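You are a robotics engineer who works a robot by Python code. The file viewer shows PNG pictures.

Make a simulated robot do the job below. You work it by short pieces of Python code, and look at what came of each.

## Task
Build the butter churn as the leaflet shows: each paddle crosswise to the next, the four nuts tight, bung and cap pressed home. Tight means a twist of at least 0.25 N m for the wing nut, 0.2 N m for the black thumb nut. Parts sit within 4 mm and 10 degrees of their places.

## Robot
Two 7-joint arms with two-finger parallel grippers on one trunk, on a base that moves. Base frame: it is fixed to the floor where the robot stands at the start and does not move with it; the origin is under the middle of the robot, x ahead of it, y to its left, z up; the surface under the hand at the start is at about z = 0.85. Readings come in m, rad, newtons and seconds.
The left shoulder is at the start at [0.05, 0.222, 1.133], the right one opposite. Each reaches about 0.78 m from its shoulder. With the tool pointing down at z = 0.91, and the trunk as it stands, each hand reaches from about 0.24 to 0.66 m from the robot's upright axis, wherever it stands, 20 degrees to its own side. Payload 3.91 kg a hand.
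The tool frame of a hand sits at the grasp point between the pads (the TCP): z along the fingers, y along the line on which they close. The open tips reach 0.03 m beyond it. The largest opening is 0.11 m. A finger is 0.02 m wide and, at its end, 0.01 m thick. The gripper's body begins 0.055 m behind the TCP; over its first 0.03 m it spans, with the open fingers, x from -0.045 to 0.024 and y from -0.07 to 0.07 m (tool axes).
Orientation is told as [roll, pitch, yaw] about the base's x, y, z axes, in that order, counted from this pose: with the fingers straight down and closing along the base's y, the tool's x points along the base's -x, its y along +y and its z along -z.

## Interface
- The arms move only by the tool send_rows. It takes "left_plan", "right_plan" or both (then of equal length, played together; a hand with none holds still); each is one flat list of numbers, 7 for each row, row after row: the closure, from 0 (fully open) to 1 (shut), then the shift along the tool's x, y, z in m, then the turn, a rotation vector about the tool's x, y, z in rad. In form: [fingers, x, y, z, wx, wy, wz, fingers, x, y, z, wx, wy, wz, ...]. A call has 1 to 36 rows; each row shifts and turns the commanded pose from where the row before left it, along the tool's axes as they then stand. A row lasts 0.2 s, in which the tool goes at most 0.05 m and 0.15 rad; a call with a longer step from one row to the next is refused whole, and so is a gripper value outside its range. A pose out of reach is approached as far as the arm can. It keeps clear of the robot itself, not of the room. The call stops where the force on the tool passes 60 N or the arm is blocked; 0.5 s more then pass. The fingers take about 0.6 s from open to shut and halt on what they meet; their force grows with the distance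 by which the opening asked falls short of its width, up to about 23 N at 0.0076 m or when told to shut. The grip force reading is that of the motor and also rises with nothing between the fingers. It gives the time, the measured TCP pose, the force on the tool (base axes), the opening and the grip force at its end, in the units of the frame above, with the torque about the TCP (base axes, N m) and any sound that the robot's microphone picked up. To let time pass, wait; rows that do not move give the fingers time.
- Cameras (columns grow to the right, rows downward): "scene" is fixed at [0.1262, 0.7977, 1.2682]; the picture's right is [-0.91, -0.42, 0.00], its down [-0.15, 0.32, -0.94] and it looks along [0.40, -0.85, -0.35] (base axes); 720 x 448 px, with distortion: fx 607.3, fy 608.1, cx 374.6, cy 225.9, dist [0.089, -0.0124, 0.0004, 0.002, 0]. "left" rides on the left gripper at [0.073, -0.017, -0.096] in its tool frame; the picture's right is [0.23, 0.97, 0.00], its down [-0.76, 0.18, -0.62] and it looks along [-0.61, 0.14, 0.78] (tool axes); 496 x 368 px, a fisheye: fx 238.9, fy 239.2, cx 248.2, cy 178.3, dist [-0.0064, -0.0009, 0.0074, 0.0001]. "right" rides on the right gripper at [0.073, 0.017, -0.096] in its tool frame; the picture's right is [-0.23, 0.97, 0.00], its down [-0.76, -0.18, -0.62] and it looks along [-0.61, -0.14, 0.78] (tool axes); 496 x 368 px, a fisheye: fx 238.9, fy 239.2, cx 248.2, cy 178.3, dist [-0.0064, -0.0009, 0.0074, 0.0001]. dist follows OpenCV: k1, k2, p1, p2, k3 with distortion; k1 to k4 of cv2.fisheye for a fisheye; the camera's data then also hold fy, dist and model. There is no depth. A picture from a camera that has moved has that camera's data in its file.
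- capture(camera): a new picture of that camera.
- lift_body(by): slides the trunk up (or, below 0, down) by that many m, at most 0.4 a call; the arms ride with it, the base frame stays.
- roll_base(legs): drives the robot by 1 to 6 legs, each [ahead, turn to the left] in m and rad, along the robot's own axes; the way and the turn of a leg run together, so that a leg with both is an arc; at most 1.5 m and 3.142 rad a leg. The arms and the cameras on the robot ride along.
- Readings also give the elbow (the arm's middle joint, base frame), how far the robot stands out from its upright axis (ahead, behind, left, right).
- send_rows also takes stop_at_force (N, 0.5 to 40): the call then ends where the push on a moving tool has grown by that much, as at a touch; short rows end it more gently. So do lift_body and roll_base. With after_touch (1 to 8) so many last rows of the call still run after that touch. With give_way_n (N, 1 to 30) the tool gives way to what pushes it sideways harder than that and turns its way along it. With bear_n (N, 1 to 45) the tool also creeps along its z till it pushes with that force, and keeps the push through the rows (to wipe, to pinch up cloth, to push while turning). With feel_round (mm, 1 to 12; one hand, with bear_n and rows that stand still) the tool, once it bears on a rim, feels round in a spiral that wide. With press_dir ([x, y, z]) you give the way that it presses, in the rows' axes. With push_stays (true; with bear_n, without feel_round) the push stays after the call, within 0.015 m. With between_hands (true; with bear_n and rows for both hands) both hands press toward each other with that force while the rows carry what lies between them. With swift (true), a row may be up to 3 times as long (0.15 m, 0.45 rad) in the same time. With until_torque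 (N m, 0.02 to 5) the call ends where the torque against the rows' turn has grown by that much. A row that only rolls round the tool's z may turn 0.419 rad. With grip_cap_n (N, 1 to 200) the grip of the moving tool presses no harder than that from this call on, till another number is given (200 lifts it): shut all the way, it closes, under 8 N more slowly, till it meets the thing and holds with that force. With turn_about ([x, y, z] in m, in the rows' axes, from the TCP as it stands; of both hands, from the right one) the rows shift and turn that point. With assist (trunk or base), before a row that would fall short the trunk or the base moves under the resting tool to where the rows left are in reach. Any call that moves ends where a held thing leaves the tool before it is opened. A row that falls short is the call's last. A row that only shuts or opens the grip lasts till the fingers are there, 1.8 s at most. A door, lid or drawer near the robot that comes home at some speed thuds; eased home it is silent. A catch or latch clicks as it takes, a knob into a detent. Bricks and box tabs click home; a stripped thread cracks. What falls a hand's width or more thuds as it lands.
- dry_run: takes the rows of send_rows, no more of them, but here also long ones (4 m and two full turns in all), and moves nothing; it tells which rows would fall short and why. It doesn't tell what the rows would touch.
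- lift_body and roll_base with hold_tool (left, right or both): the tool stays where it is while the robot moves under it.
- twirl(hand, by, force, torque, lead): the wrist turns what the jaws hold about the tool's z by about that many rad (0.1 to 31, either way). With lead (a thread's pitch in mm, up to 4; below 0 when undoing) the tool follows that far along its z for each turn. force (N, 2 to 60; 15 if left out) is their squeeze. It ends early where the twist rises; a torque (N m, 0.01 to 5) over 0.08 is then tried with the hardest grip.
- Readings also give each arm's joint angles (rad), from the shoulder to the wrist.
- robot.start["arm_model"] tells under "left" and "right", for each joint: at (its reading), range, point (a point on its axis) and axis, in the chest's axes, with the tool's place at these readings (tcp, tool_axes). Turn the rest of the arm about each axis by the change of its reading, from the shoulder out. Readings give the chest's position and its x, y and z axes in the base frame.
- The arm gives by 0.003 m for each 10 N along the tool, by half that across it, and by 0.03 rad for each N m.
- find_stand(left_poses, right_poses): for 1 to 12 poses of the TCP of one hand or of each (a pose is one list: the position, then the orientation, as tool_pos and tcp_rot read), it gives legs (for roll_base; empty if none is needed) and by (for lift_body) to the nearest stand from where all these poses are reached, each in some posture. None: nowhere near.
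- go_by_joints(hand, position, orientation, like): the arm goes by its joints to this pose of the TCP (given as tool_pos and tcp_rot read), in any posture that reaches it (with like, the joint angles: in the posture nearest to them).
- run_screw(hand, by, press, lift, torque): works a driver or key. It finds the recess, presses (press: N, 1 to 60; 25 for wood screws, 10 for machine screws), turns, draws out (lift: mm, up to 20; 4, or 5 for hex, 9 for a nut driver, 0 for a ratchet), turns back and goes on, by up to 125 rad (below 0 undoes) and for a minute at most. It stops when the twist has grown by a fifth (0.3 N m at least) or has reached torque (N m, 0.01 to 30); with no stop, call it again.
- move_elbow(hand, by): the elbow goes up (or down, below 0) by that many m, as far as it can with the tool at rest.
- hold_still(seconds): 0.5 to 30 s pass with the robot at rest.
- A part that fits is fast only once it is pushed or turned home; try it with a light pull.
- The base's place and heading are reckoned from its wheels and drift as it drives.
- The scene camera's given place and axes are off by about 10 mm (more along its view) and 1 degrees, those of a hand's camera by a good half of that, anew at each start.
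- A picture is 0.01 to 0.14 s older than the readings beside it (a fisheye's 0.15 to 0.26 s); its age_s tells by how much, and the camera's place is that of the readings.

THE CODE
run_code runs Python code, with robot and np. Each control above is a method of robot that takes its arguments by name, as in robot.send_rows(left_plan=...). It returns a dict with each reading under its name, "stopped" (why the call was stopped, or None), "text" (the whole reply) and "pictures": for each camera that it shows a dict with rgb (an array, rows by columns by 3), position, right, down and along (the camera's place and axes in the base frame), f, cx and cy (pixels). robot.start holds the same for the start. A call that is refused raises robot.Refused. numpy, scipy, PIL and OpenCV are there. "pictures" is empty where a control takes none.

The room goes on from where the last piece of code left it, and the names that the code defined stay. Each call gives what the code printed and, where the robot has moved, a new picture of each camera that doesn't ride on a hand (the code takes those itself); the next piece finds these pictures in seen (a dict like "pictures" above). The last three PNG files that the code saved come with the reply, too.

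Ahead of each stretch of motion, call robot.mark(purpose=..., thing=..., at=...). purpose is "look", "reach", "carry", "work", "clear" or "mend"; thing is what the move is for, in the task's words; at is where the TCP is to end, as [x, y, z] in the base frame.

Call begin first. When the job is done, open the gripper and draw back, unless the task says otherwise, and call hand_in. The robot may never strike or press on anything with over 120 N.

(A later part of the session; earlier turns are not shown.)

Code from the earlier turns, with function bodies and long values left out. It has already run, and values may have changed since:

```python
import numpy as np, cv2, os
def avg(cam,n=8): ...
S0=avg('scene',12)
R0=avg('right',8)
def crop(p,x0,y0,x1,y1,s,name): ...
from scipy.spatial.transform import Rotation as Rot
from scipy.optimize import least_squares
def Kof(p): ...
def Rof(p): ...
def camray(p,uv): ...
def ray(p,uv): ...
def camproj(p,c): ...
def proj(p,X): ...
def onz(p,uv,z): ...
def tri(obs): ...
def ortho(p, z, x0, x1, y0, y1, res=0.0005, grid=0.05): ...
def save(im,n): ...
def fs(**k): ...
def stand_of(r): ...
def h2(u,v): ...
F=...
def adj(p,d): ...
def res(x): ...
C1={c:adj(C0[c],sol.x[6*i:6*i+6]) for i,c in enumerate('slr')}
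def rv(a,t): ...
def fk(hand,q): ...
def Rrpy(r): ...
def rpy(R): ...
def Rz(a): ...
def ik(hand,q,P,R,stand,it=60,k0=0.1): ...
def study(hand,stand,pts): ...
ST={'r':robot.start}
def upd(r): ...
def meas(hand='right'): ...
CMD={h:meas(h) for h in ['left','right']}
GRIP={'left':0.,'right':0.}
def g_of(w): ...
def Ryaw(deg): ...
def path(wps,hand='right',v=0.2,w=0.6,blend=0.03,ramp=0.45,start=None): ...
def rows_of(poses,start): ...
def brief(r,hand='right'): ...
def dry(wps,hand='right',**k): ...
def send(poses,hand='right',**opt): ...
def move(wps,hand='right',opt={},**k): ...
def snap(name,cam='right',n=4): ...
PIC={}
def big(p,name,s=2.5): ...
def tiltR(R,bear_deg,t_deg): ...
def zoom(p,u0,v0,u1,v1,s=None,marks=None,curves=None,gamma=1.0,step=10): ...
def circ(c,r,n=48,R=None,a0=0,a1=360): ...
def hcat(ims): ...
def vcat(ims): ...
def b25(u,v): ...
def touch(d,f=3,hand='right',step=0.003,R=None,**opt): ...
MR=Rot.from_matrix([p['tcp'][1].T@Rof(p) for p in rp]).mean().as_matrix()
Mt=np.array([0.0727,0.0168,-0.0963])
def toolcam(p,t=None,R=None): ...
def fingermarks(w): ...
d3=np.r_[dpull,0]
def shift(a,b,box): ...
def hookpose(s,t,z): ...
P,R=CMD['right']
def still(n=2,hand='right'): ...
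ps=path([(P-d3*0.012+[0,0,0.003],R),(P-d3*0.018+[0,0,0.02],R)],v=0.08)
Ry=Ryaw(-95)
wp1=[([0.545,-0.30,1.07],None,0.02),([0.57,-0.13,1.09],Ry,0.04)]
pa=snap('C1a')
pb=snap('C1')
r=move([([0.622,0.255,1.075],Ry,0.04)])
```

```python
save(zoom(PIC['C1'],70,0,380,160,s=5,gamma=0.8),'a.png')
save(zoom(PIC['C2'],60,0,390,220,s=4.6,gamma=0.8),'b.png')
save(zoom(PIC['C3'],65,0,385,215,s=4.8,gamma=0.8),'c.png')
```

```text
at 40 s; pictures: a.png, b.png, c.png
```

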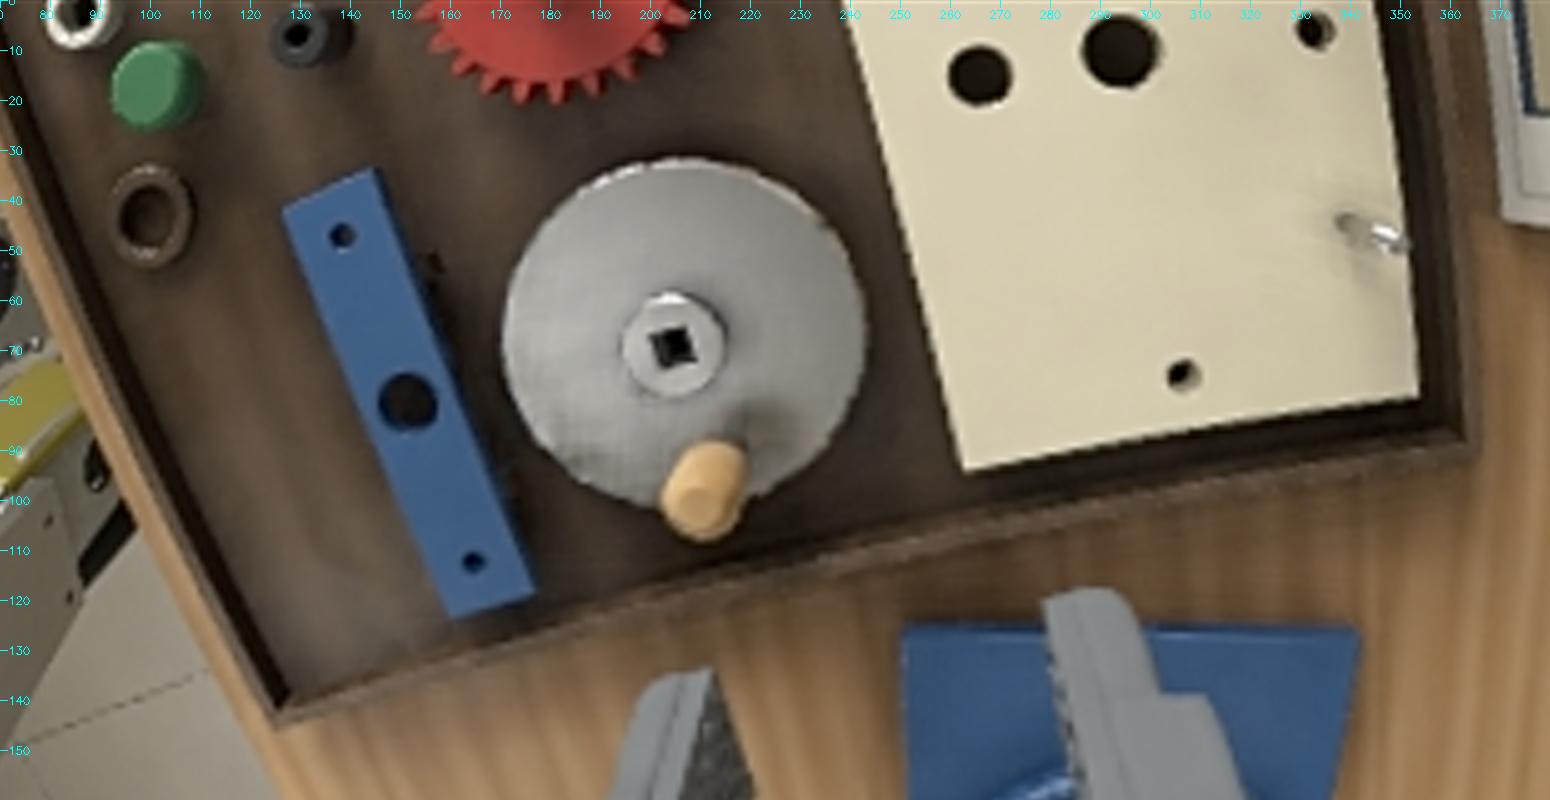

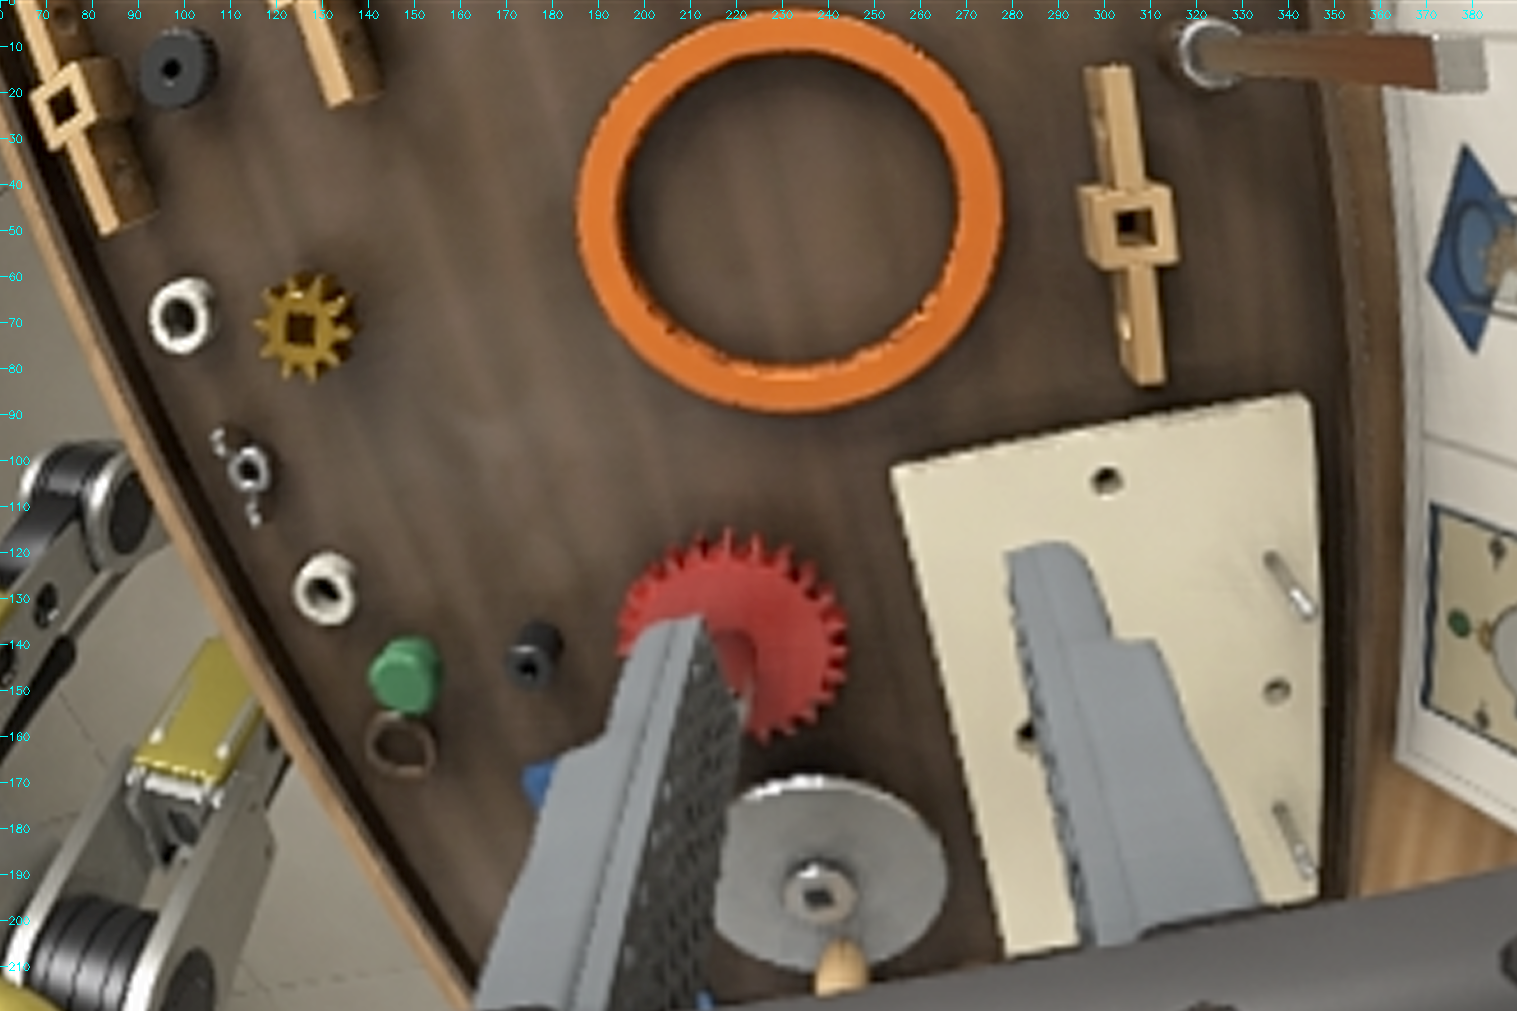

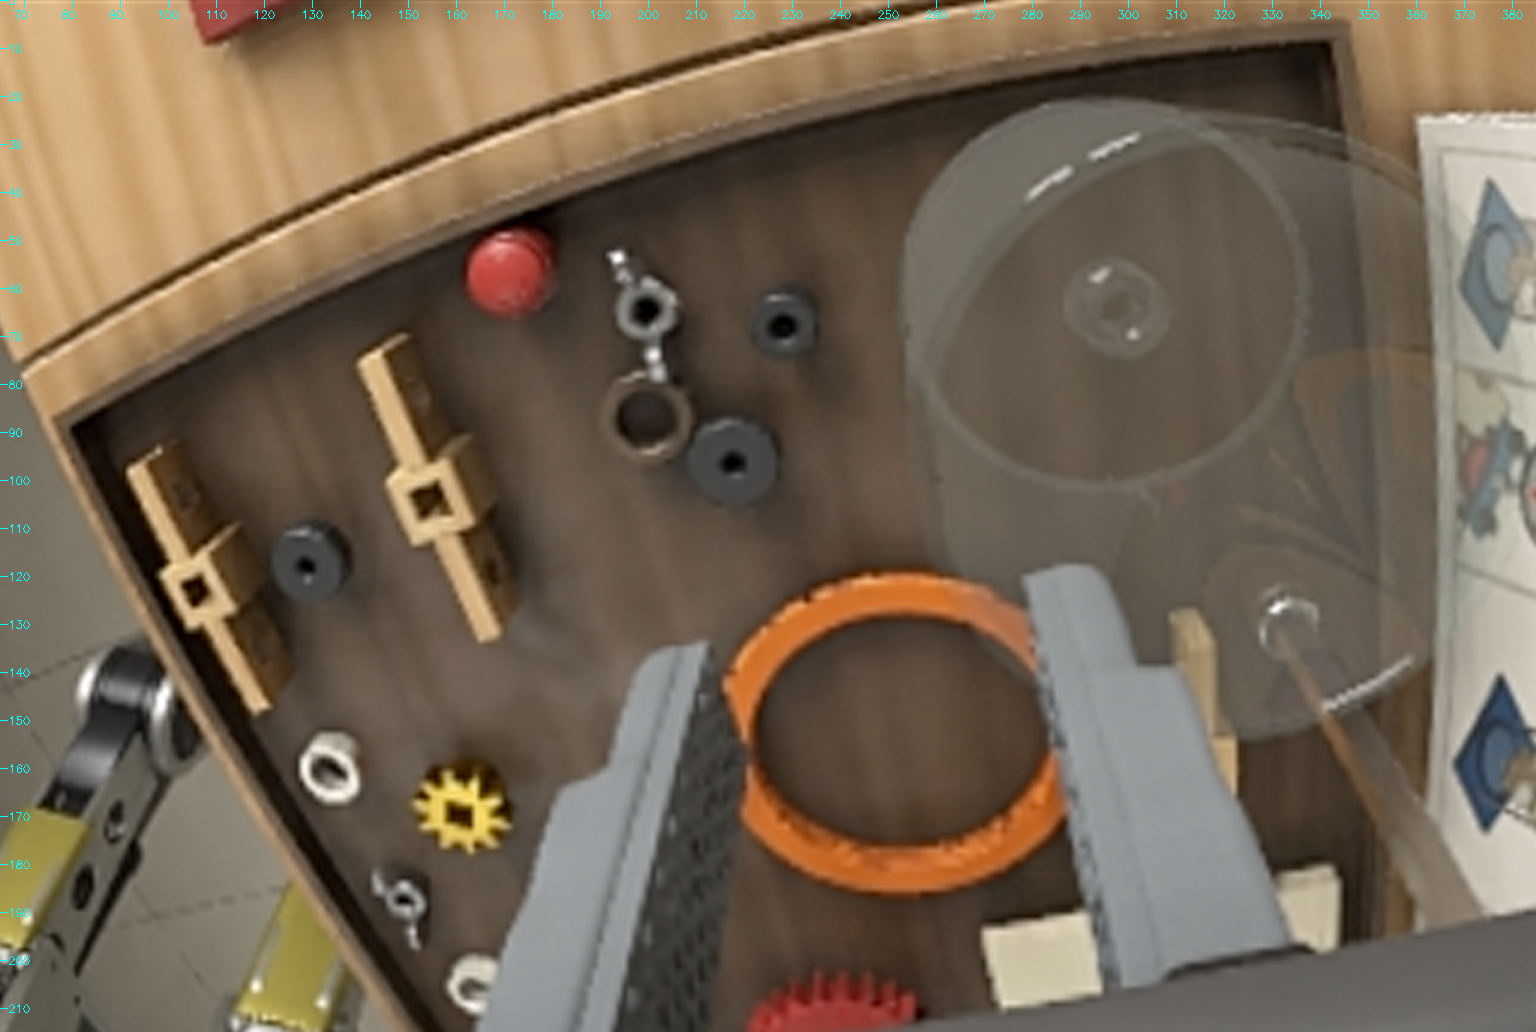

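```python
save(zoom(PIC['B2'],150,0,370,210,s=4.6,gamma=0.7),'a.png')
save(zoom(PIC['B1'],120,0,420,215,s=4.4,gamma=0.7),'b.png')
S2=snap('S2','scene',10)
save(hcat([zoom(S2,350,100,485,230,s=6.5,gamma=0.8),zoom(S0,115,165,245,340,s=5,gamma=0.8)]),'c.png')
```

```text
at 40 s; pictures: a.png, b.png, c.png
```

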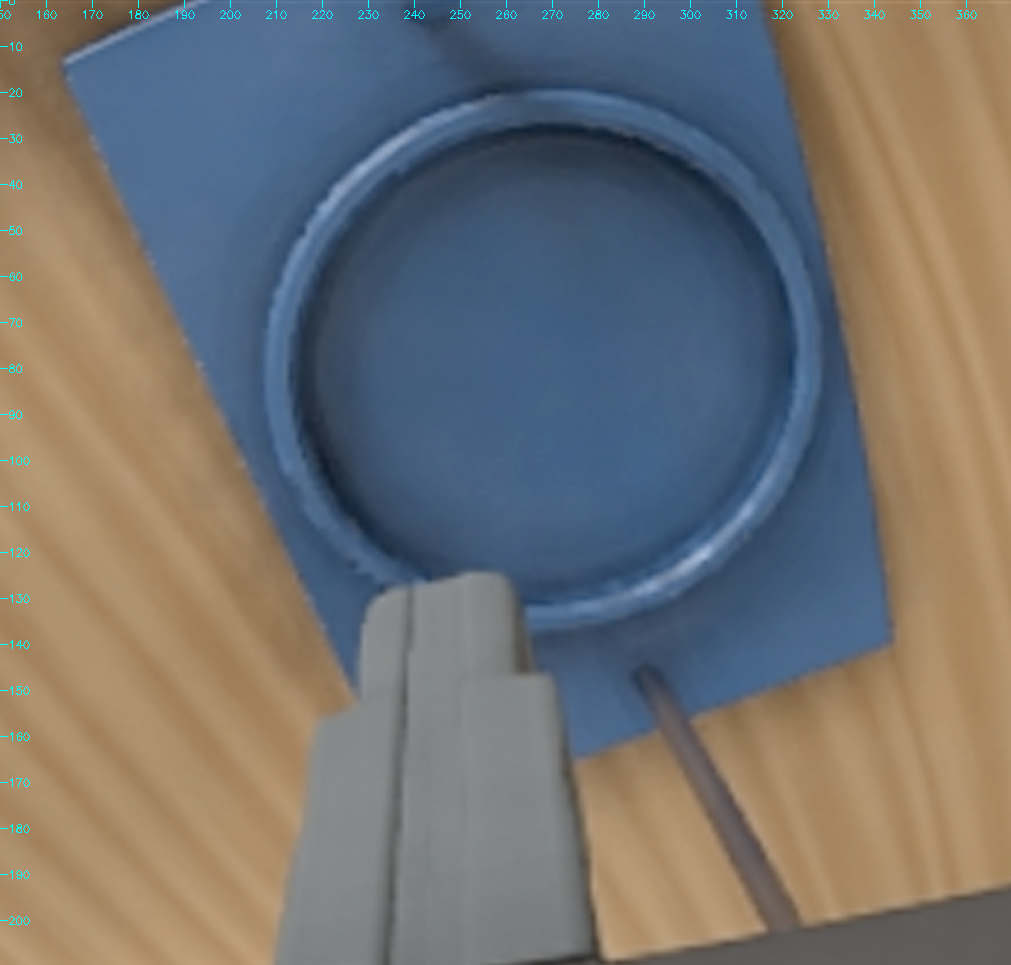

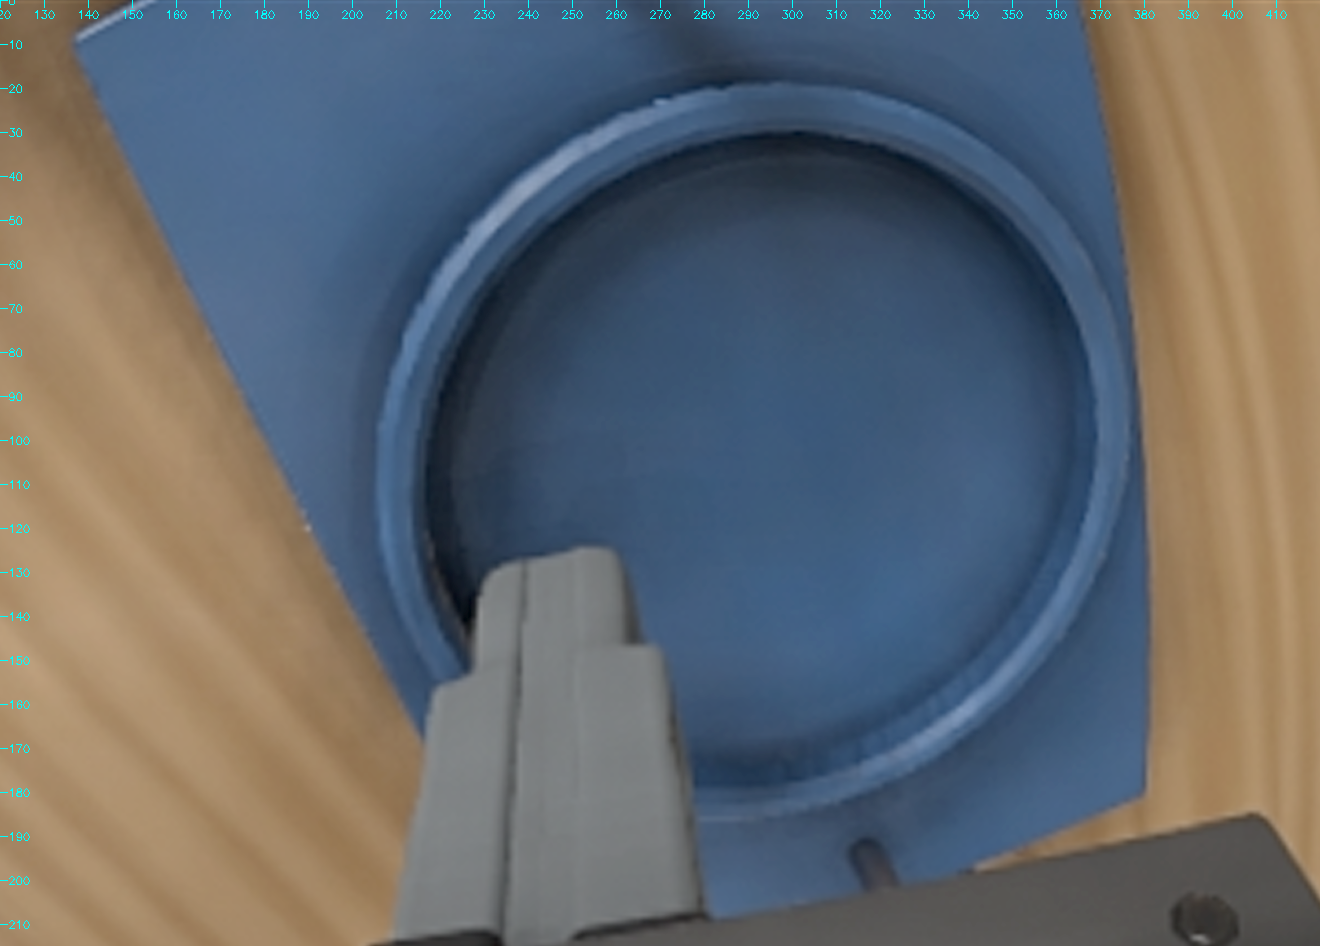

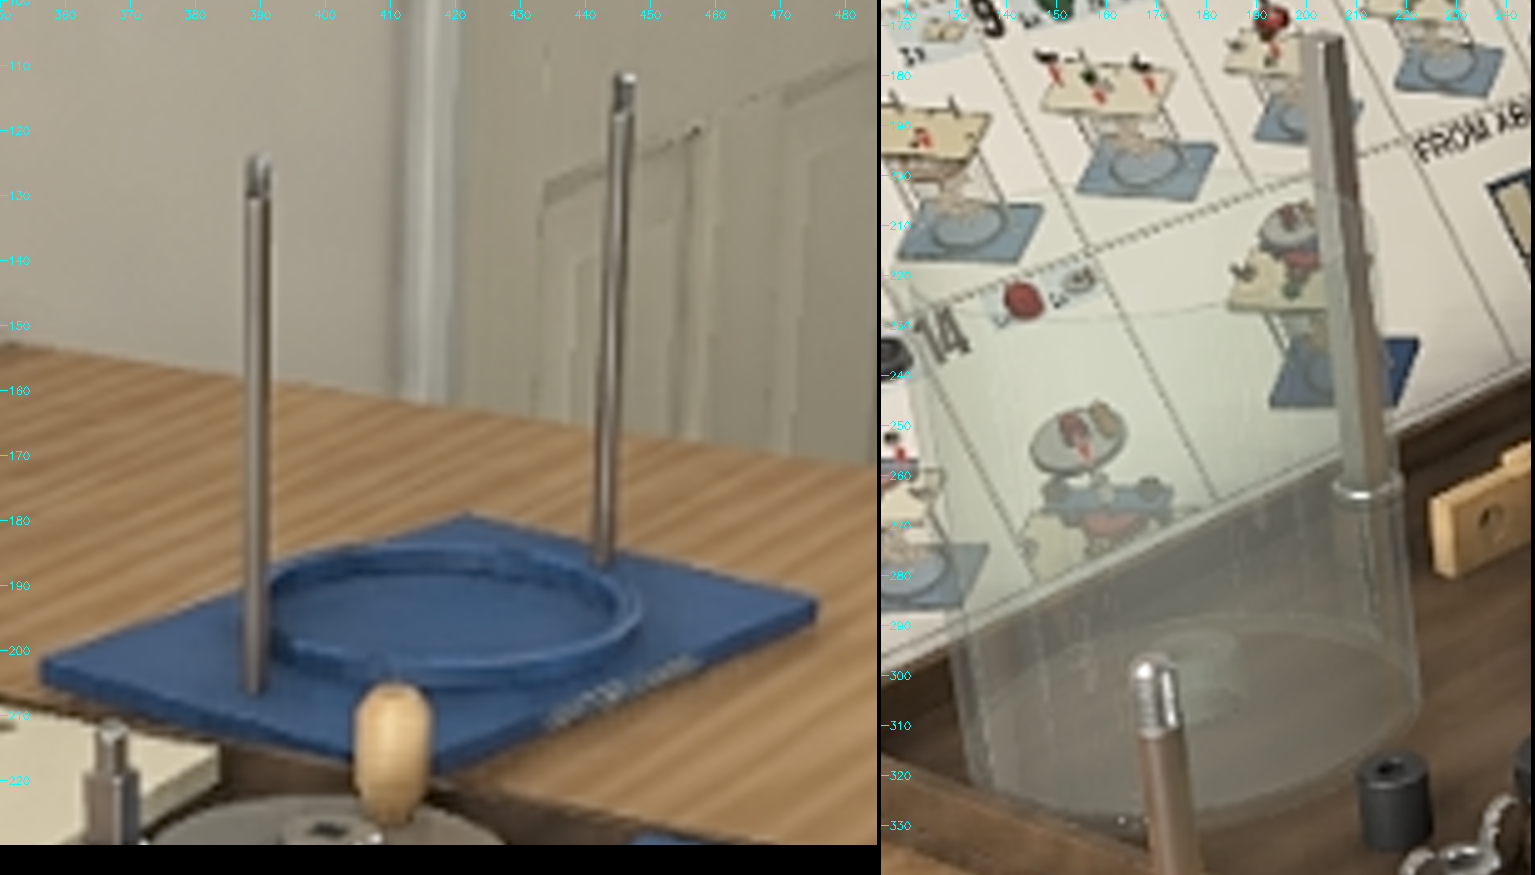

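```python
OBS=[]
def add(pic,u0,v0,s,d,sig=0.4,dx=0,dy=0):
    for n,(x,y) in d.items(): OBS.append((pic,n,np.array([u0+(x-dx)/s,v0+(y-dy)/s]),sig))
add('C1',70,0,5,dict(wB=(74,14),bung=(147,88),bs1=(297,35),brown1=(148,218),br_l=(342,235),br_c=(408,402),br_r=(474,561),crank=(671,347),lid_b=(980,76),lid_c=(1122,52),lid_g=(1316,31),lid_r=(1184,375),lid_nr=(964,473),lid_fr=(1420,396),studRb=(1346,223),studR=(1400,243),traycorner_nr=(278,722),handle=(697,505),B_nl=(902,631),B_fl=(1360,635)))
add('C2',60,0,4.6,dict(pad1=(62,105),tn1=(172,69),wA=(180,318),pinion=(300,327),wn1=(248,470),wB=(324,594),bung=(402,680),bs1=(528,666),brown1=(399,747),crank=(819,896),pad3=(1136,228),lid_l=(1106,480),lid_g=(1276,690),lid_nl=(892,469),lid_fl=(1310,402),studLb=(1271,558),studL=(1308,610),studRb=(1281,808),studR=(1312,873),shaft=(1462,65),collar=(1210,56)))
add('C3',65,0,4.8,dict(cap=(506,275),wn2=(646,311),bs2=(783,326),brown2=(645,420),tn2=(733,462),pad2=(429,501),pad1=(196,593),tn1=(306,566),wA=(328,771),pinion=(459,814),wn1=(402,900),wB=(472,986),lid_nl=(983,935),lid_fl=(1340,879),collar=(1289,626)))
add('B2',150,0,4.6,dict(B_nl=(63,64),B_fr=(892,642),B_rodRb=(646,677)))
add('B1',120,0,4.4,dict(B_nl=(74,41),B_fr=(1146,795),B_rodRb=(865,855)))
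OBS.append(('B2','br_r',np.array(b25(115,119)),0.5)); OBS.append(('B2','traycorner_nr',np.array(b25(70,306)),0.7))
add('S',350,100,6.5,dict(B_fl=(40,662),B_fr=(468,513),B_nr=(818,601),B_rodLb=(255,689),B_rodRb=(604,563),B_rodL=(259,154),B_rodR=(625,72),handle=(393,690)))
add('S',115,165,5,dict(shaft=(1321,36),collar=(1367,488)),dx=881)
for n,f in F.items():
    if n in('rodLtop','rodLbot','b_nl','b_nr','b_fl','tabcorner','collar'): continue
    for c,pic in (('s','S'),('r','R0')):
        if c in f and not(n=='axle'): OBS.append((pic,n,np.array(h2(*f[c])),0.7))
add('S',90,160,3.5,dict(lid_c=(815+1.25,234+1.25),lid_g=(733+1.25,216+1.25),lid_nl=(799,333),lid_fl=(574,277),studLb=(668,247),studL=(667,175),studRb=(794,186)),sig=0.7,dx=2,dy=2)
for pic,d in (('A4',dict(o_fr=(940,298),o_rod=(853,331))),('A6',dict(o_fr=(906,443),o_rod=(766,512)))):
    for n,uv in d.items(): OBS.append((pic,n,np.array(b25(*uv)),0.6))
FING=[((1,-0.055),(163.8,145.8),0.3),((-1,-0.055),(174.9,168.2),0.6),((1,0.055),(333.6,111.3),0.3),((-1,0.055),(333.6,136.9),1.5),((1,-0.0301),(198.0,137.3),0.3),((-1,-0.0301),(206.9,160.9),0.6),((1,0.0301),(294.7,117.1),0.3),((1,-0.01995),(212.2,133.4),0.3),((1,0.01995),(278.2,119.8),0.3),((1,0),(244.7,126.6),1.0)]
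PIC['S']=S0
def pose0(p,usecmd=False):
    P,R=p['tcp']; Rc=Rof(p)@MR.T; Pc=p['position']-Rc@Mt
    Ps=[P,Pc]; Rs=[R,Rc]
    return np.mean(Ps,0),Rot.from_matrix(Rs).mean().as_matrix()
def mkcam(p,P,R,mt,mR):
    q=dict(p); q['position']=P+R@mt; q['right'],q['down'],q['along']=(R@mR).T; q['P']=P; q['R']=R; return q
CAL=dict(mt=Mt.copy(),mR=MR.copy(),scene=C1['s']); PT={}; CAM={}
def constraints(X):
    o=[]
    c=[X[n] for n in('B_nl','B_fl','B_fr','B_nr')]
    o+=[(X[n][2]-0.8614)/0.0012 for n in('B_nl',)]
    o+=[(X[n][2]-X['B_nl'][2])/0.0002 for n in('B_fl','B_fr','B_nr','B_rodLb','B_rodRb','o_fr','o_rod')]
    o+=list((c[0]+c[2]-c[1]-c[3])[:2]/0.0003)+[np.dot(c[1]-c[0],c[3]-c[0])/0.2/0.0003]
    o+=list((X['B_rodLb']+X['B_rodRb']-c[0]-c[2])[:2]/0.0005)
    o+=[np.dot(X['B_rodLb']-X['B_rodRb'],c[1]-c[0])/0.15/0.0003]
    for a,b in(('B_rodL','B_rodLb'),('B_rodR','B_rodRb'),('studL','studLb'),('studR','studRb')): o+=list((X[a]-X[b])[:2]/0.0002)
    o+=[(X['B_rodL'][2]-X['B_rodR'][2])/0.0002]
    o+=[(X[n][2]-X['lid_c'][2])/0.0002 for n in('lid_b','lid_g','lid_r','lid_l','lid_nr','lid_fr','lid_nl','lid_fl','studLb','studRb')]
    o+=[(X[a][2]-X[b][2])/0.0002 for a,b in(('br_l','br_c'),('br_r','br_c'),('pad1','pad2'),('pad3','pad2'),('wA','wB'),('tn1','tn2'),('bs1','bs2'),('wn1','wn2'),('studL','studR'))]
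    o+=[(np.linalg.norm(X['lid_l']-X['lid_r'])-np.linalg.norm(X['B_rodL']-X['B_rodR']))/0.0003]
    o+=[(np.linalg.norm(X['br_l']-X['br_r'])-np.linalg.norm(X['studL']-X['studR']))/0.0003]
    return o
def run_ba(verbose=True):
    pics=sorted({o[0] for o in OBS}-{'S'}); feats=sorted({o[1] for o in OBS})
    base={n:pose0(PIC[n]) for n in pics}
    def cams(x):
        mt=Mt+x[0:3]; mR=Rot.from_rotvec(x[3:6]).as_matrix()@MR; C={'S':adj(S0,x[6:12])}
        for i,n in enumerate(pics):
            d=x[16+6*i:22+6*i]; P,R=base[n]
            if n in('R0',): P=Rz(x[14])@P+[x[12],x[13],0]; R=Rz(x[14])@R
            C[n]=mkcam(PIC[n],P+d[:3],Rot.from_rotvec(d[3:]).as_matrix()@R,mt,mR)
        return C,mt,mR
    n0=16+6*len(pics); x0=np.zeros(n0); x0[14]=0.02; C,_,_=cams(x0)
    X0=[]
    for f in feats:
        if f in PT: X0.append(PT[f]); continue
        ob=[(C[o[0]],o[2]) for o in OBS if o[1]==f]
        X0.append(tri(ob)[0] if len(ob)>1 else onz(ob[0][0],ob[0][1],1.03 if f in('B_rodL','B_rodR') else 0.87))
    by={n:[i for i,o in enumerate(OBS) if o[0]==n] for n in pics+['S']}; fi=np.array([feats.index(o[1]) for o in OBS]); UV=np.array([o[2] for o in OBS]); SG=np.array([o[3] for o in OBS])
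    def res(x,raw=False):
        C,mt,mR=cams(x); X=x[n0:].reshape(-1,3); e=np.zeros((len(OBS),2))
        for n,ii in by.items(): e[ii]=proj(C[n],X[fi[ii]])-UV[ii]
        tc=toolcam(R0,mt,mR); ef=proj(tc,[[f[0][0]*(0.0097+x[15]),f[0][1],0.03] for f in FING])-np.array([f[1] for f in FING])
        if raw: return e,ef
        d=x[16:n0].reshape(-1,6)
        return np.r_[(e/SG[:,None]).ravel(),(ef/np.array([f[2] for f in FING])[:,None]).ravel(),x[0:3]/0.004,x[3:6]/0.008,x[6:9]/0.02,x[9:12]/0.03,x[12:14]/0.008,x[14]/0.04,x[15]/0.0007,(d[:,:3]/0.0007).ravel(),(d[:,3:]/0.0015).ravel(),constraints(dict(zip(feats,X)))]
    s=least_squares(res,np.r_[x0,np.ravel(X0)],loss='soft_l1',f_scale=1.5,x_scale=0.001)
    C,mt,mR=cams(s.x); CAL.update(mt=mt,mR=mR,scene=C['S']); CAM.update(C); PT.update(zip(feats,s.x[n0:].reshape(-1,3)))
    cov=np.linalg.inv(s.jac.T@s.jac); sd=np.sqrt(np.diag(cov))
    e,ef=res(s.x,True)
    print('mount',s.x[:3]*1e3,'+-',sd[:3]*1e3,np.degrees(s.x[3:6]),'+-',np.degrees(sd[3:6])); print('scene',s.x[6:12],'frame',s.x[12:16]); print('rms',np.sqrt((e**2).mean()),'fingers',np.round(ef,1).tolist())
    print('bad',[(o[0],o[1],np.round(q,1)) for o,q in zip(OBS,e) if np.abs(q).max()>2.2*o[3]])
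    if verbose:
        for i,n in enumerate(pics): d=s.x[16+6*i:22+6*i]; print(n,np.round(d[:3]*1e3,1),np.round(np.degrees(d[3:]),2))
        for i,f in enumerate(feats): print(f,PT[f],np.round(sd[n0+3*i:n0+3*i+3]*1e3,1))
run_ba()
```

```text
mount [-1.3771 -0.0009 -3.4327] +- [0.4425 0.342  0.3988] [ 0.2145 -0.0235 -0.109 ] +- [0.1178 0.1479 0.0972]
scene [-0.0094 -0.0065 -0.0121  0.0054  0.0001  0.0275] frame [-0.0023 -0.0005  0.0209 -0.0003]
rms 0.40941503420776915 fingers [[-0.2, -0.2], [-0.5, -0.2], [0.3, -0.5], [1.5, 0.4], [0.1, -0.2], [0.6, 0.1], [-0.5, 0.2], [1.2, 0.1], [-0.7, 0.5], [0.2, 0.1]]
bad [('C1', 'B_nl', array([0.3, 1.2])), ('C3', 'wB', array([0.6, 1. ])), ('C3', 'lid_nl', array([0.1, 1.2])), ('R0', 'pad2', array([-2.,  0.])), ('S', 'traycorner_nr', array([-0.2,  1.6])), ('R0', 'traycorner_nr', array([-0.1,  1.6]))]
A4 [ 0.  -0.1  0.1] [-0. -0. -0.]
A6 [-0.   0.1 -0.1] [ 0. -0.  0.]
B1 [-0.2  0.9 -0.3] [ 0.02 -0.    0.  ]
B2 [-0.2 -0.1  0.1] [-0.01  0.    0.02]
C1 [ 0.6 -0.1  1.4] [-0.02 -0.01 -0.06]
C2 [ 0.  -0.6  0.2] [ 0.01 -0.02  0.01]
C3 [-0.1  0.   0. ] [-0.03  0.01  0.04]
R0 [-0.  -0.  -0.3] [-0.04  0.03  0.  ]
B_fl [ 0.6857 -0.2607  0.8574] [0.8 1.  1. ]
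B_fr [ 0.6256 -0.4702  0.8574] [0.8 1.3 1. ]
B_nl [ 0.5434 -0.2199  0.8574] [0.6 0.7 0.9]
B_nr [ 0.4833 -0.4294  0.8574] [0.8 1.4 1. ]
B_rodL [ 0.6094 -0.2582  1.0249] [0.7 1.  1. ]
B_rodLb [ 0.6094 -0.2581  0.8575] [0.7 1.  1. ]
B_rodR [ 0.5595 -0.4323  1.0249] [0.7 1.1 1. ]
B_rodRb [ 0.5595 -0.4323  0.8575] [0.7 1.1 1. ]
br_c [ 0.4372 -0.093   0.8716] [0.8 0.9 1. ]
br_l [ 0.4413 -0.0396  0.8716] [0.8 0.8 1. ]
br_r [ 0.4332 -0.1459  0.8716] [0.8 0.8 1. ]
brown1 [ 0.3781 -0.0017  0.8589] [0.9 0.9 1.2]
brown2 [0.5529 0.2562 0.8617] [0.9 0.9 1.5]
bs1 [0.4535 0.0185 0.8722] [0.8 0.8 1.2]
bs2 [0.6008 0.2702 0.8722] [0.8 0.9 1.2]
bung [0.4064 0.0301 0.8742] [0.8 0.9 1.1]
cap [0.5344 0.3112 0.8661] [0.9 0.9 1.3]
collar [0.7163 0.1432 0.8756] [0.9 0.8 1.3]
crank [ 0.5164 -0.1071  0.88  ] [0.7 0.9 1.2]
handle [ 0.5137 -0.1432  0.9086] [0.7 0.9 1.1]
lid_b [ 0.6134 -0.0647  0.8732] [0.7 0.8 1. ]
lid_c [ 0.6496 -0.0675  0.8732] [0.8 0.8 1. ]
lid_fl [0.7254 0.0325 0.8732] [0.8 0.9 1. ]
lid_fr [ 0.7103 -0.1785  0.8732] [1. 1. 1.]
lid_g [ 0.7008 -0.0713  0.8732] [0.8 0.8 1. ]
lid_l [0.6561 0.0231 0.8733] [0.8 0.9 1. ]
lid_nl [0.5934 0.0452 0.8732] [0.7 0.9 1. ]
lid_nr [ 0.5774 -0.1685  0.8732] [0.8 1.  1. ]
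lid_r [ 0.6431 -0.1576  0.8732] [0.8 0.9 1. ]
o_fr [ 0.8466 -0.5594  0.8574] [1.2 1.8 1. ]
o_rod [ 0.7807 -0.5246  0.8574] [0.8 1.5 1. ]
pad1 [0.3957 0.268  0.8772] [1.1 1.  1. ]
pad2 [0.4878 0.2614 0.8772] [1.  0.9 1. ]
pad3 [0.6818 0.0984 0.8771] [0.8 0.9 1.1]
pinion [0.4388 0.1575 0.8753] [0.9 0.9 1.2]
shaft [0.7167 0.1435 1.0174] [0.9 0.7 1.2]
studL [ 0.7045 -0.0182  0.9112] [0.8 0.9 1.1]
studLb [ 0.7045 -0.0182  0.8733] [0.8 0.9 1. ]
studR [ 0.6975 -0.1246  0.9113] [0.7 0.8 1.1]
studRb [ 0.6974 -0.1247  0.8733] [0.7 0.8 1. ]
tn1 [0.4326 0.2569 0.8676] [1.  0.9 1.1]
tn2 [0.573  0.2369 0.8676] [0.8 0.9 1.1]
traycorner_nr [ 0.3314 -0.172   0.865 ] [1.2 1.  1.5]
wA [0.3907 0.183  0.8624] [1.  0.9 1. ]
wB [0.3876 0.0693 0.8624] [0.9 0.9 1. ]
wn1 [0.3868 0.1228 0.8635] [1.  0.9 1.1]
wn2 [0.5664 0.2863 0.8635] [0.9 1.  1.1]
at 40 s; pictures: none, as the robot has not moved
```

```python
from scipy.ndimage import map_coordinates, gaussian_filter
def cam(n):
    if n in CAM: return CAM[n]
    p=PIC[n]
    if p['model']!='fisheye':
        q=dict(CAL['scene']); q['rgb']=p['rgb']; return q
    return mkcam(p,*pose0(p),CAL['mt'],CAL['mR'])
def edges(p,X,Xo,rng=2.5,pol=0,sig=0.6,chan=None):
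    """X: 3D samples, Xo: the same moved outward a little. Gives edge points, normals, strength."""
    uv=proj(p,X); tg=np.gradient(uv,axis=0); nr=np.stack([tg[:,1],-tg[:,0]],1); nr/=np.linalg.norm(nr,axis=1)[:,None]
    sg=np.sign(np.sum((proj(p,Xo)-uv)*nr,1)); nr*=sg[:,None]
    im=gaussian_filter(p['rgb'].astype(np.float32),(sig,sig,0)); s=np.arange(-rng-0.5,rng+0.51,0.1)
    Q=uv[:,None,:]+s[None,:,None]*nr[:,None,:]
    V=np.stack([map_coordinates(im[...,c],[Q[...,1],Q[...,0]],order=3,mode='nearest') for c in range(3)],-1)
    G=(V[:,10:]-V[:,:-10]); ss=s[5:-5]
    if chan is not None: g=G@np.array(chan,float); g=g*pol if pol else np.abs(g)
    else: g=G.mean(-1)*pol if pol else np.linalg.norm(G,axis=-1)
    k=g.argmax(1); st=g.max(1); ok=(k>0)&(k<len(ss)-1)&(uv[:,0]>2)&(uv[:,1]>2)&(uv[:,0]<p['rgb'].shape[1]-3)&(uv[:,1]<p['rgb'].shape[0]-3)
    return uv+ss[k][:,None]*nr,nr,st*ok
def fitc(specs,x0,free=None,rng=2.5,it=4,minst=3,prior=None,quiet=False):
    """specs: (cam, f(x)->(centre,r[,R]), a0, a1, pol[,chan])."""
    x=np.array(x0,float); free=list(range(len(x))) if free is None else free
    def pts(sp,x,dr=0):
        c=sp[1](x); return circ(c[0],c[1]+dr,max(8,int((sp[3]-sp[2])/5)),c[2] if len(c)>2 else None,sp[2],sp[3])
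    for k in range(it):
        E=[edges(sp[0],pts(sp,x),pts(sp,x,0.0005),rng if k<it-2 else min(rng,1.3),sp[4],chan=sp[5] if len(sp)>5 else None) for sp in specs]
        def res(y):
            xx=x.copy(); xx[free]=y
            o=[(np.sum((proj(sp[0],pts(sp,xx))-e[0])*e[1],1))[e[2]>minst] for sp,e in zip(specs,E)]
            if prior: o.append(np.array(prior(xx))*0.3)
            return np.concatenate(o)
        s=least_squares(res,x[free],loss='cauchy',f_scale=0.4,x_scale=0.001); x[free]=s.x
    if not quiet: print('fit',np.round(x,4),'n',len(s.fun),'med px',np.round(np.median(np.abs(s.fun)),2))
    return x
Cb=(PT['B_rodLb']+PT['B_rodRb'])/2; print(Cb)
xb=fitc([(cam('B1'),lambda x:(x[:3],x[3]),0,360,-1),(cam('B2'),lambda x:(x[:3],x[3]),0,360,-1)],[Cb[0],Cb[1],0.87,0.066],rng=4,it=6)
xi=fitc([(cam('B1'),lambda x:(x[:3],x[3]),0,360,1),(cam('B2'),lambda x:(x[:3],x[3]),0,360,1)],[xb[0],xb[1],xb[2],0.059],rng=3,it=6)
cv=lambda n:[proj(cam(n),circ(xb[:3],xb[3])),proj(cam(n),circ(xi[:3],xi[3])),proj(cam(n),circ([xb[0],xb[1],0.8574],xi[3]))]
save(hcat([zoom(cam('B1'),190,5,390,200,s=4.4,gamma=0.7,curves=cv('B1')),zoom(cam('S2'),380,170,460,215,s=8,gamma=0.7,curves=cv('S2'))]),'a.png')
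J=onz(cam('C3'),(65+1115/4.8,306/4.8),0.862); print(J)
cj=lambda n:[proj(cam(n),circ([J[0],J[1],0.851],0.057,72)),proj(cam(n),circ([J[0],J[1],0.985],0.057,72))]
save(hcat([zoom(cam('C3'),240,5,410,170,s=5,gamma=0.8,curves=cj('C3')),zoom(cam('S'),105,185,235,340,s=5,curves=cj('S'))]),'b.png')
```

```text
[ 0.5844 -0.3452  0.8575]
fit [ 0.5844 -0.3445  0.8659  0.0658] n 122 med px 0.11
fit [ 0.5846 -0.3453  0.8644  0.059 ] n 110 med px 0.11
[0.6873 0.2477 0.862 ]
at 40 s; pictures: a.png, b.png
```

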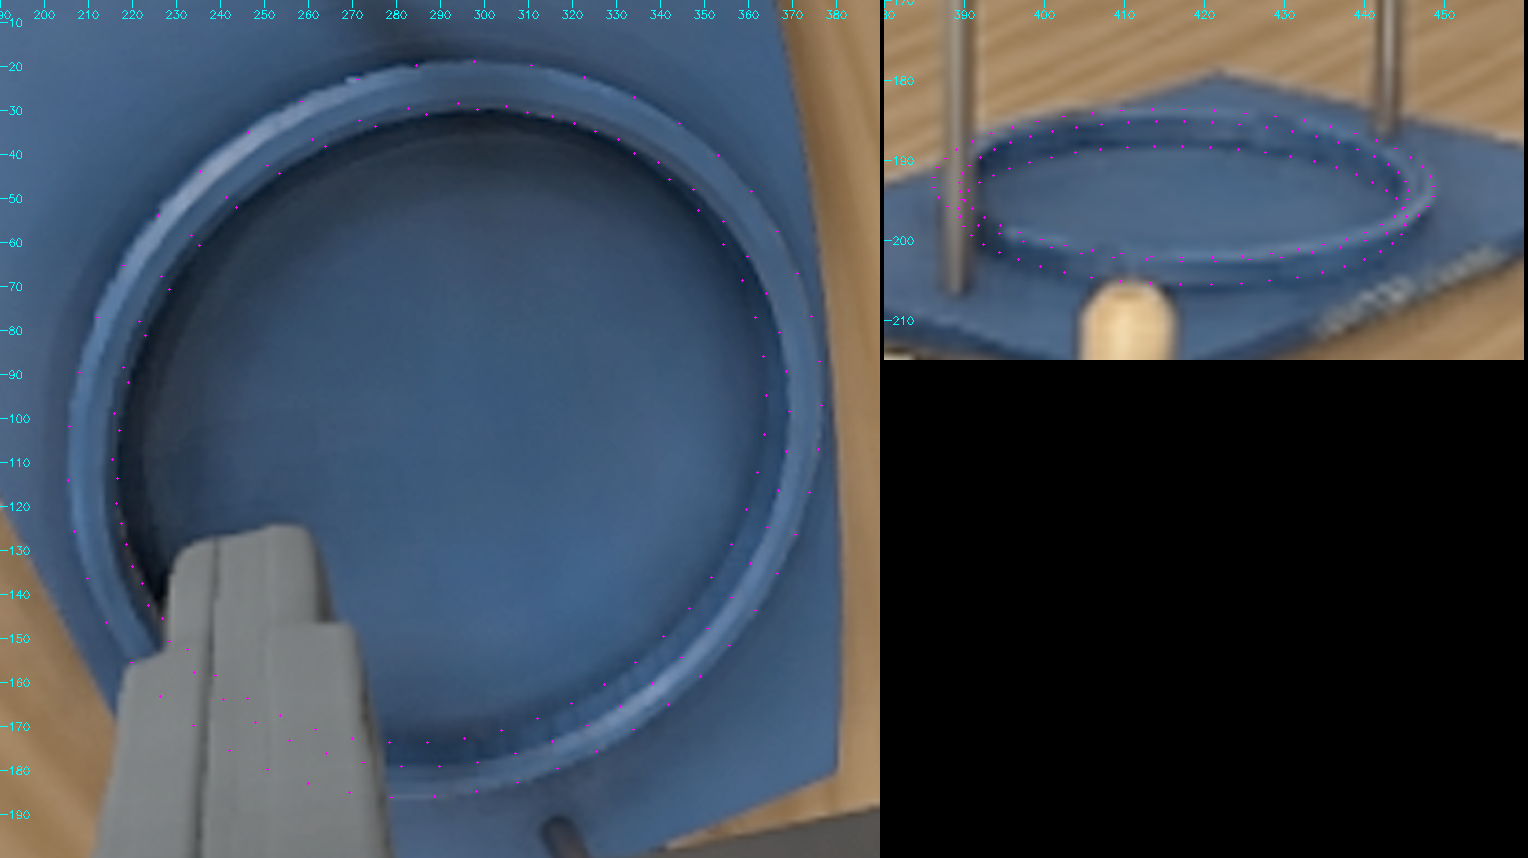

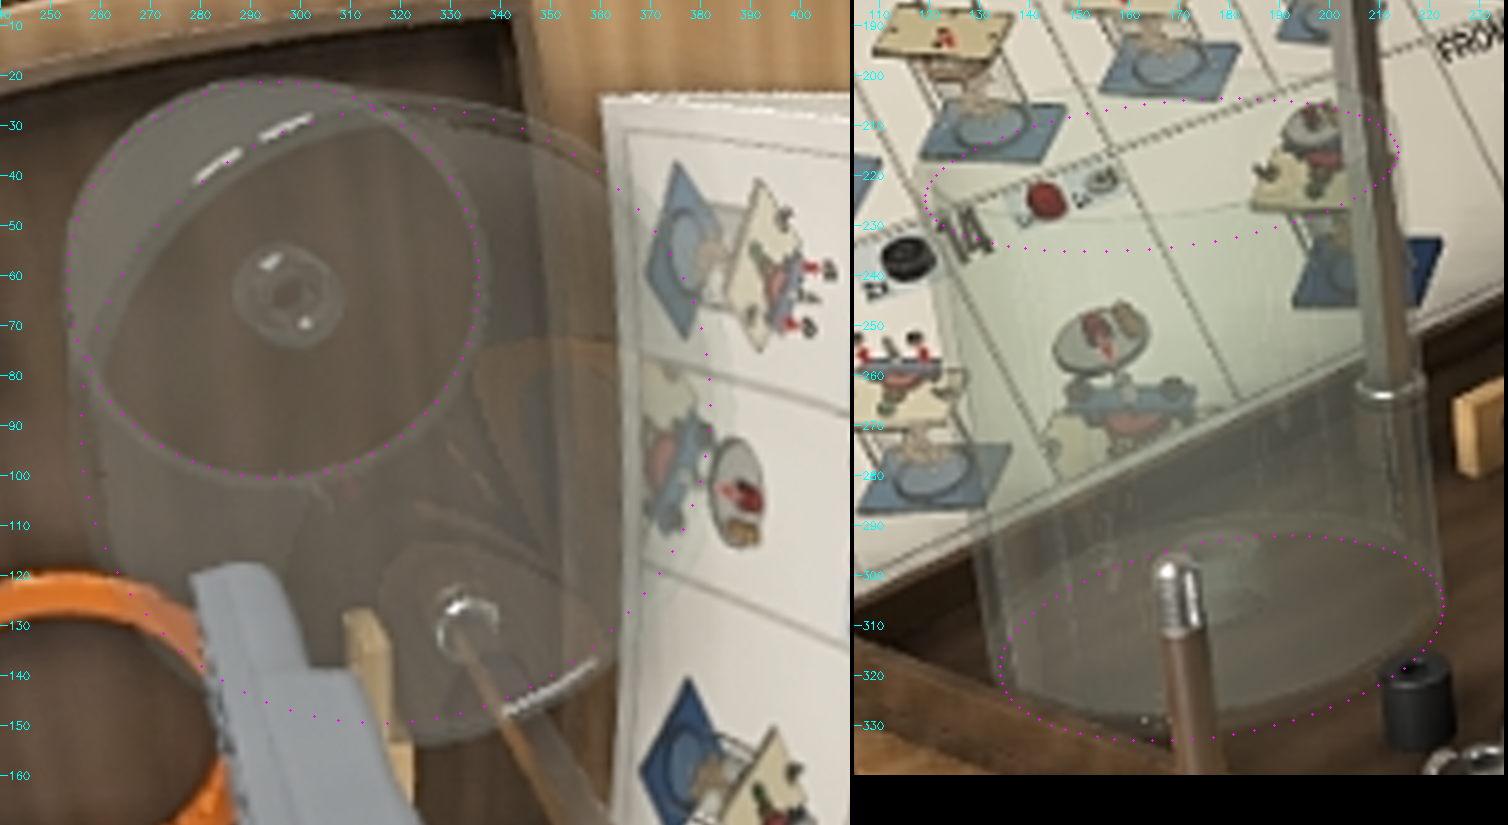

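```python
EXTRA=[]   # further constraint functions of (X, C)
def run_ba(verbose=True,only=None):
    pics=sorted({o[0] for o in OBS}-{'S'}); feats=sorted({o[1] for o in OBS})
    base={n:pose0(PIC[n]) for n in pics}; K=18
    def cams(x):
        mt=Mt+x[0:3]; mR=Rot.from_rotvec(x[3:6]).as_matrix()@MR; C={'S':adj(S0,x[6:12])}
        for i,n in enumerate(pics):
            d=x[K+6*i:K+6+6*i]; P,R=base[n]
            if n in('R0',): P=Rz(x[14])@P+[x[12],x[13],0]; R=Rz(x[14])@R
            C[n]=mkcam(PIC[n],P+d[:3],Rot.from_rotvec(d[3:]).as_matrix()@R,mt,mR)
        return C,mt,mR
    n0=K+6*len(pics); x0=np.zeros(n0); x0[14]=0.02; x0[0:3]=CAL['mt']-Mt; x0[6:12]=[-0.0094,-0.0065,-0.0121,0.0054,0.0001,0.0275]; C,_,_=cams(x0)
    X0=[]
    for f in feats:
        if f in PT: X0.append(PT[f]); continue
        ob=[(C[o[0]],o[2]) for o in OBS if o[1]==f]
        X0.append(tri(ob)[0] if len(ob)>1 else onz(ob[0][0],ob[0][1],0.87))
    by={n:[i for i,o in enumerate(OBS) if o[0]==n] for n in pics+['S']}; fi=np.array([feats.index(o[1]) for o in OBS]); UV=np.array([o[2] for o in OBS]); SG=np.array([o[3] for o in OBS])
    def res(x,raw=False):
        C,mt,mR=cams(x); X=x[n0:].reshape(-1,3); e=np.zeros((len(OBS),2))
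        for n,ii in by.items(): e[ii]=proj(C[n],X[fi[ii]])-UV[ii]
        tc=toolcam(R0,mt,mR); ef=proj(tc,[[f[0][0]*(0.0097+x[15]),f[0][1]+np.sign(f[0][1])*x[16],0.03+x[17]] for f in FING])-np.array([f[1] for f in FING])
        if raw: return e,ef
        d=x[K:n0].reshape(-1,6); XD=dict(zip(feats,X))
        return np.r_[(e/SG[:,None]).ravel(),(ef/np.array([f[2] for f in FING])[:,None]).ravel(),x[0:3]/0.005,x[3:6]/0.008,x[6:9]/0.02,x[9:12]/0.03,x[12:14]/0.008,x[14]/0.04,x[15]/0.0007,x[16]/0.002,x[17]/0.0015,(d[:,:3]/0.0007).ravel(),(d[:,3:]/0.0015).ravel(),constraints(XD),[v for f in EXTRA for v in f(XD,C)]]
    s=least_squares(res,np.r_[x0,np.ravel(X0)],loss='soft_l1',f_scale=1.5,x_scale=0.001)
    C,mt,mR=cams(s.x); CAL.update(mt=mt,mR=mR,scene=C['S']); CAM.update(C); PT.update(zip(feats,s.x[n0:].reshape(-1,3)))
    cov=np.linalg.inv(s.jac.T@s.jac); sd=np.sqrt(np.diag(cov))
    e,ef=res(s.x,True)
    print('mount',s.x[:3]*1e3,'+-',sd[:3]*1e3,np.degrees(s.x[3:6]),'+-',np.degrees(sd[3:6])); print('scene',s.x[6:12],'frame,fing',s.x[12:18]); print('rms',np.sqrt((e**2).mean()),'fingers',np.round(ef,1).tolist())
    print('bad',[(o[0],o[1],np.round(q,1)) for o,q in zip(OBS,e) if np.abs(q).max()>2.2*o[3]])
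    if verbose:
        for i,n in enumerate(pics): d=s.x[K+6*i:K+6+6*i]; print(n,np.round(d[:3]*1e3,1),np.round(np.degrees(d[3:]),2),end='; ')
        print()
        for i,f in enumerate(feats):
            if only is None or f in only: print(f,PT[f],end='; ')
run_ba()
Cb=(PT['B_rodLb']+PT['B_rodRb'])/2; print('\n',Cb)
xb=fitc([(cam('B1'),lambda x:(x[:3],x[3]),0,360,-1),(cam('B2'),lambda x:(x[:3],x[3]),0,360,-1)],[Cb[0],Cb[1],0.87,0.066],rng=4,it=6)
xi=fitc([(cam('B1'),lambda x:(x[:3],x[3]),0,360,1),(cam('B2'),lambda x:(x[:3],x[3]),0,360,1)],[xb[0],xb[1],xb[2],0.059],rng=3,it=6)
c3=cam('C3'); cs=cam('S')
bot=lambda x:([x[0],x[1],x[2]],x[4]); top=lambda x:([x[0],x[1],x[3]],x[4])
xj=fitc([(c3,bot,60,190,-1),(c3,top,-130,-90,-1),(c3,top,50,85,-1),(cs,top,40,200,0),(cs,top,-100,-20,0),(cs,bot,90,170,-1)],[0.6873,0.2477,0.858,0.997,0.0575],rng=3,it=6,minst=1.5)
cj=lambda n:[proj(cam(n),circ(*bot(xj),72)),proj(cam(n),circ(*top(xj),72))]
save(hcat([zoom(cam('C3'),240,5,410,170,s=5,gamma=0.8,curves=cj('C3')),zoom(cam('S'),105,185,235,340,s=5,curves=cj('S'))]),'b.png')
```

```text
mount [ 0.1454  0.4975 -7.3597] +- [0.5624 0.3468 1.2281] [ 0.2409 -0.0001 -0.0978] +- [0.1168 0.1464 0.0965]
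scene [-0.009  -0.0046 -0.0078  0.0059  0.0003  0.0274] frame,fing [-0.0005  0.0009  0.0207 -0.0001  0.001  -0.001 ]
rms 0.40758463274900625 fingers [[0.1, -0.2], [-0.3, -0.3], [-0.1, -0.4], [1.1, 0.5], [-0.4, -0.1], [0.1, 0.2], [-0.1, 0.1], [0.3, 0.3], [0.1, 0.3], [0.1, 0.1]]
bad [('C1', 'B_nl', array([0.3, 1.1])), ('C3', 'wB', array([0.6, 1. ])), ('C3', 'lid_nl', array([0.1, 1.1])), ('R0', 'pad2', array([-2.,  0.])), ('S', 'traycorner_nr', array([-0.2,  1.6])), ('R0', 'traycorner_nr', array([-0.1,  1.7]))]
A4 [ 0.  -0.1  0.1] [-0.01 -0.   -0.  ]; A6 [-0.   0.1 -0.1] [0. 0. 0.]; B1 [-0.2  0.8 -0.5] [ 0.02 -0.    0.  ]; B2 [-0.2 -0.2  0. ] [-0.02 -0.    0.01]; C1 [ 0.6 -0.1  1.3] [-0.02 -0.01 -0.06]; C2 [-0.  -0.6  0.1] [ 0.01 -0.02  0.01]; C3 [-0.1  0.1  0. ] [-0.02  0.01  0.04]; R0 [-0.   0.  -0.3] [-0.04  0.02  0.  ]; 
B_fl [ 0.6863 -0.2592  0.8607]; B_fr [ 0.6261 -0.4691  0.8607]; B_nl [ 0.5438 -0.2184  0.8607]; B_nr [ 0.4837 -0.4283  0.8607]; B_rodL [ 0.6098 -0.2568  1.0285]; B_rodLb [ 0.6099 -0.2568  0.8608]; B_rodR [ 0.5599 -0.4311  1.0284]; B_rodRb [ 0.5599 -0.4312  0.8609]; br_c [ 0.4376 -0.0914  0.8752]; br_l [ 0.4416 -0.038   0.8752]; br_r [ 0.4335 -0.1443  0.8752]; brown1 [ 0.3784 -0.0001  0.8626]; brown2 [0.5533 0.2579 0.8655]; bs1 [0.4539 0.0202 0.8759]; bs2 [0.6013 0.2719 0.8759]; bung [0.4068 0.0318 0.8779]; cap [0.5348 0.313  0.8698]; collar [0.7168 0.1449 0.8792]; crank [ 0.5168 -0.1055  0.8837]; handle [ 0.5141 -0.1417  0.9121]; lid_b [ 0.6139 -0.0631  0.8769]; lid_c [ 0.6501 -0.0659  0.8769]; lid_fl [0.7259 0.0342 0.8768]; lid_fr [ 0.7108 -0.1769  0.8769]; lid_g [ 0.7013 -0.0697  0.8768]; lid_l [0.6566 0.0248 0.8769]; lid_nl [0.5939 0.0468 0.8768]; lid_nr [ 0.5778 -0.167   0.8769]; lid_r [ 0.6435 -0.156   0.8768]; o_fr [ 0.8463 -0.5579  0.8607]; o_rod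 [ 0.7802 -0.5231  0.8607]; pad1 [0.396  0.2698 0.8809]; pad2 [0.4882 0.2631 0.8809]; pad3 [0.6823 0.1001 0.8809]; pinion [0.4392 0.1592 0.879 ]; shaft [0.7173 0.1451 1.0212]; studL [ 0.705  -0.0166  0.9149]; studLb [ 0.705  -0.0166  0.8769]; studR [ 0.6979 -0.1231  0.9149]; studRb [ 0.6979 -0.1231  0.8769]; tn1 [0.433  0.2587 0.8713]; tn2 [0.5734 0.2386 0.8713]; traycorner_nr [ 0.3317 -0.1704  0.8687]; wA [0.391  0.1848 0.8661]; wB [0.3879 0.071  0.8661]; wn1 [0.3871 0.1245 0.8672]; wn2 [0.5669 0.2881 0.8672]; 
 [ 0.5849 -0.344   0.8608]
fit [ 0.5849 -0.3431  0.8694  0.0659] n 122 med px 0.11
fit [ 0.5851 -0.344   0.8679  0.0591] n 110 med px 0.1
fit [0.687  0.2517 0.8637 0.9987 0.0571] n 87 med px 0.27
at 40 s; pictures: b.png
```

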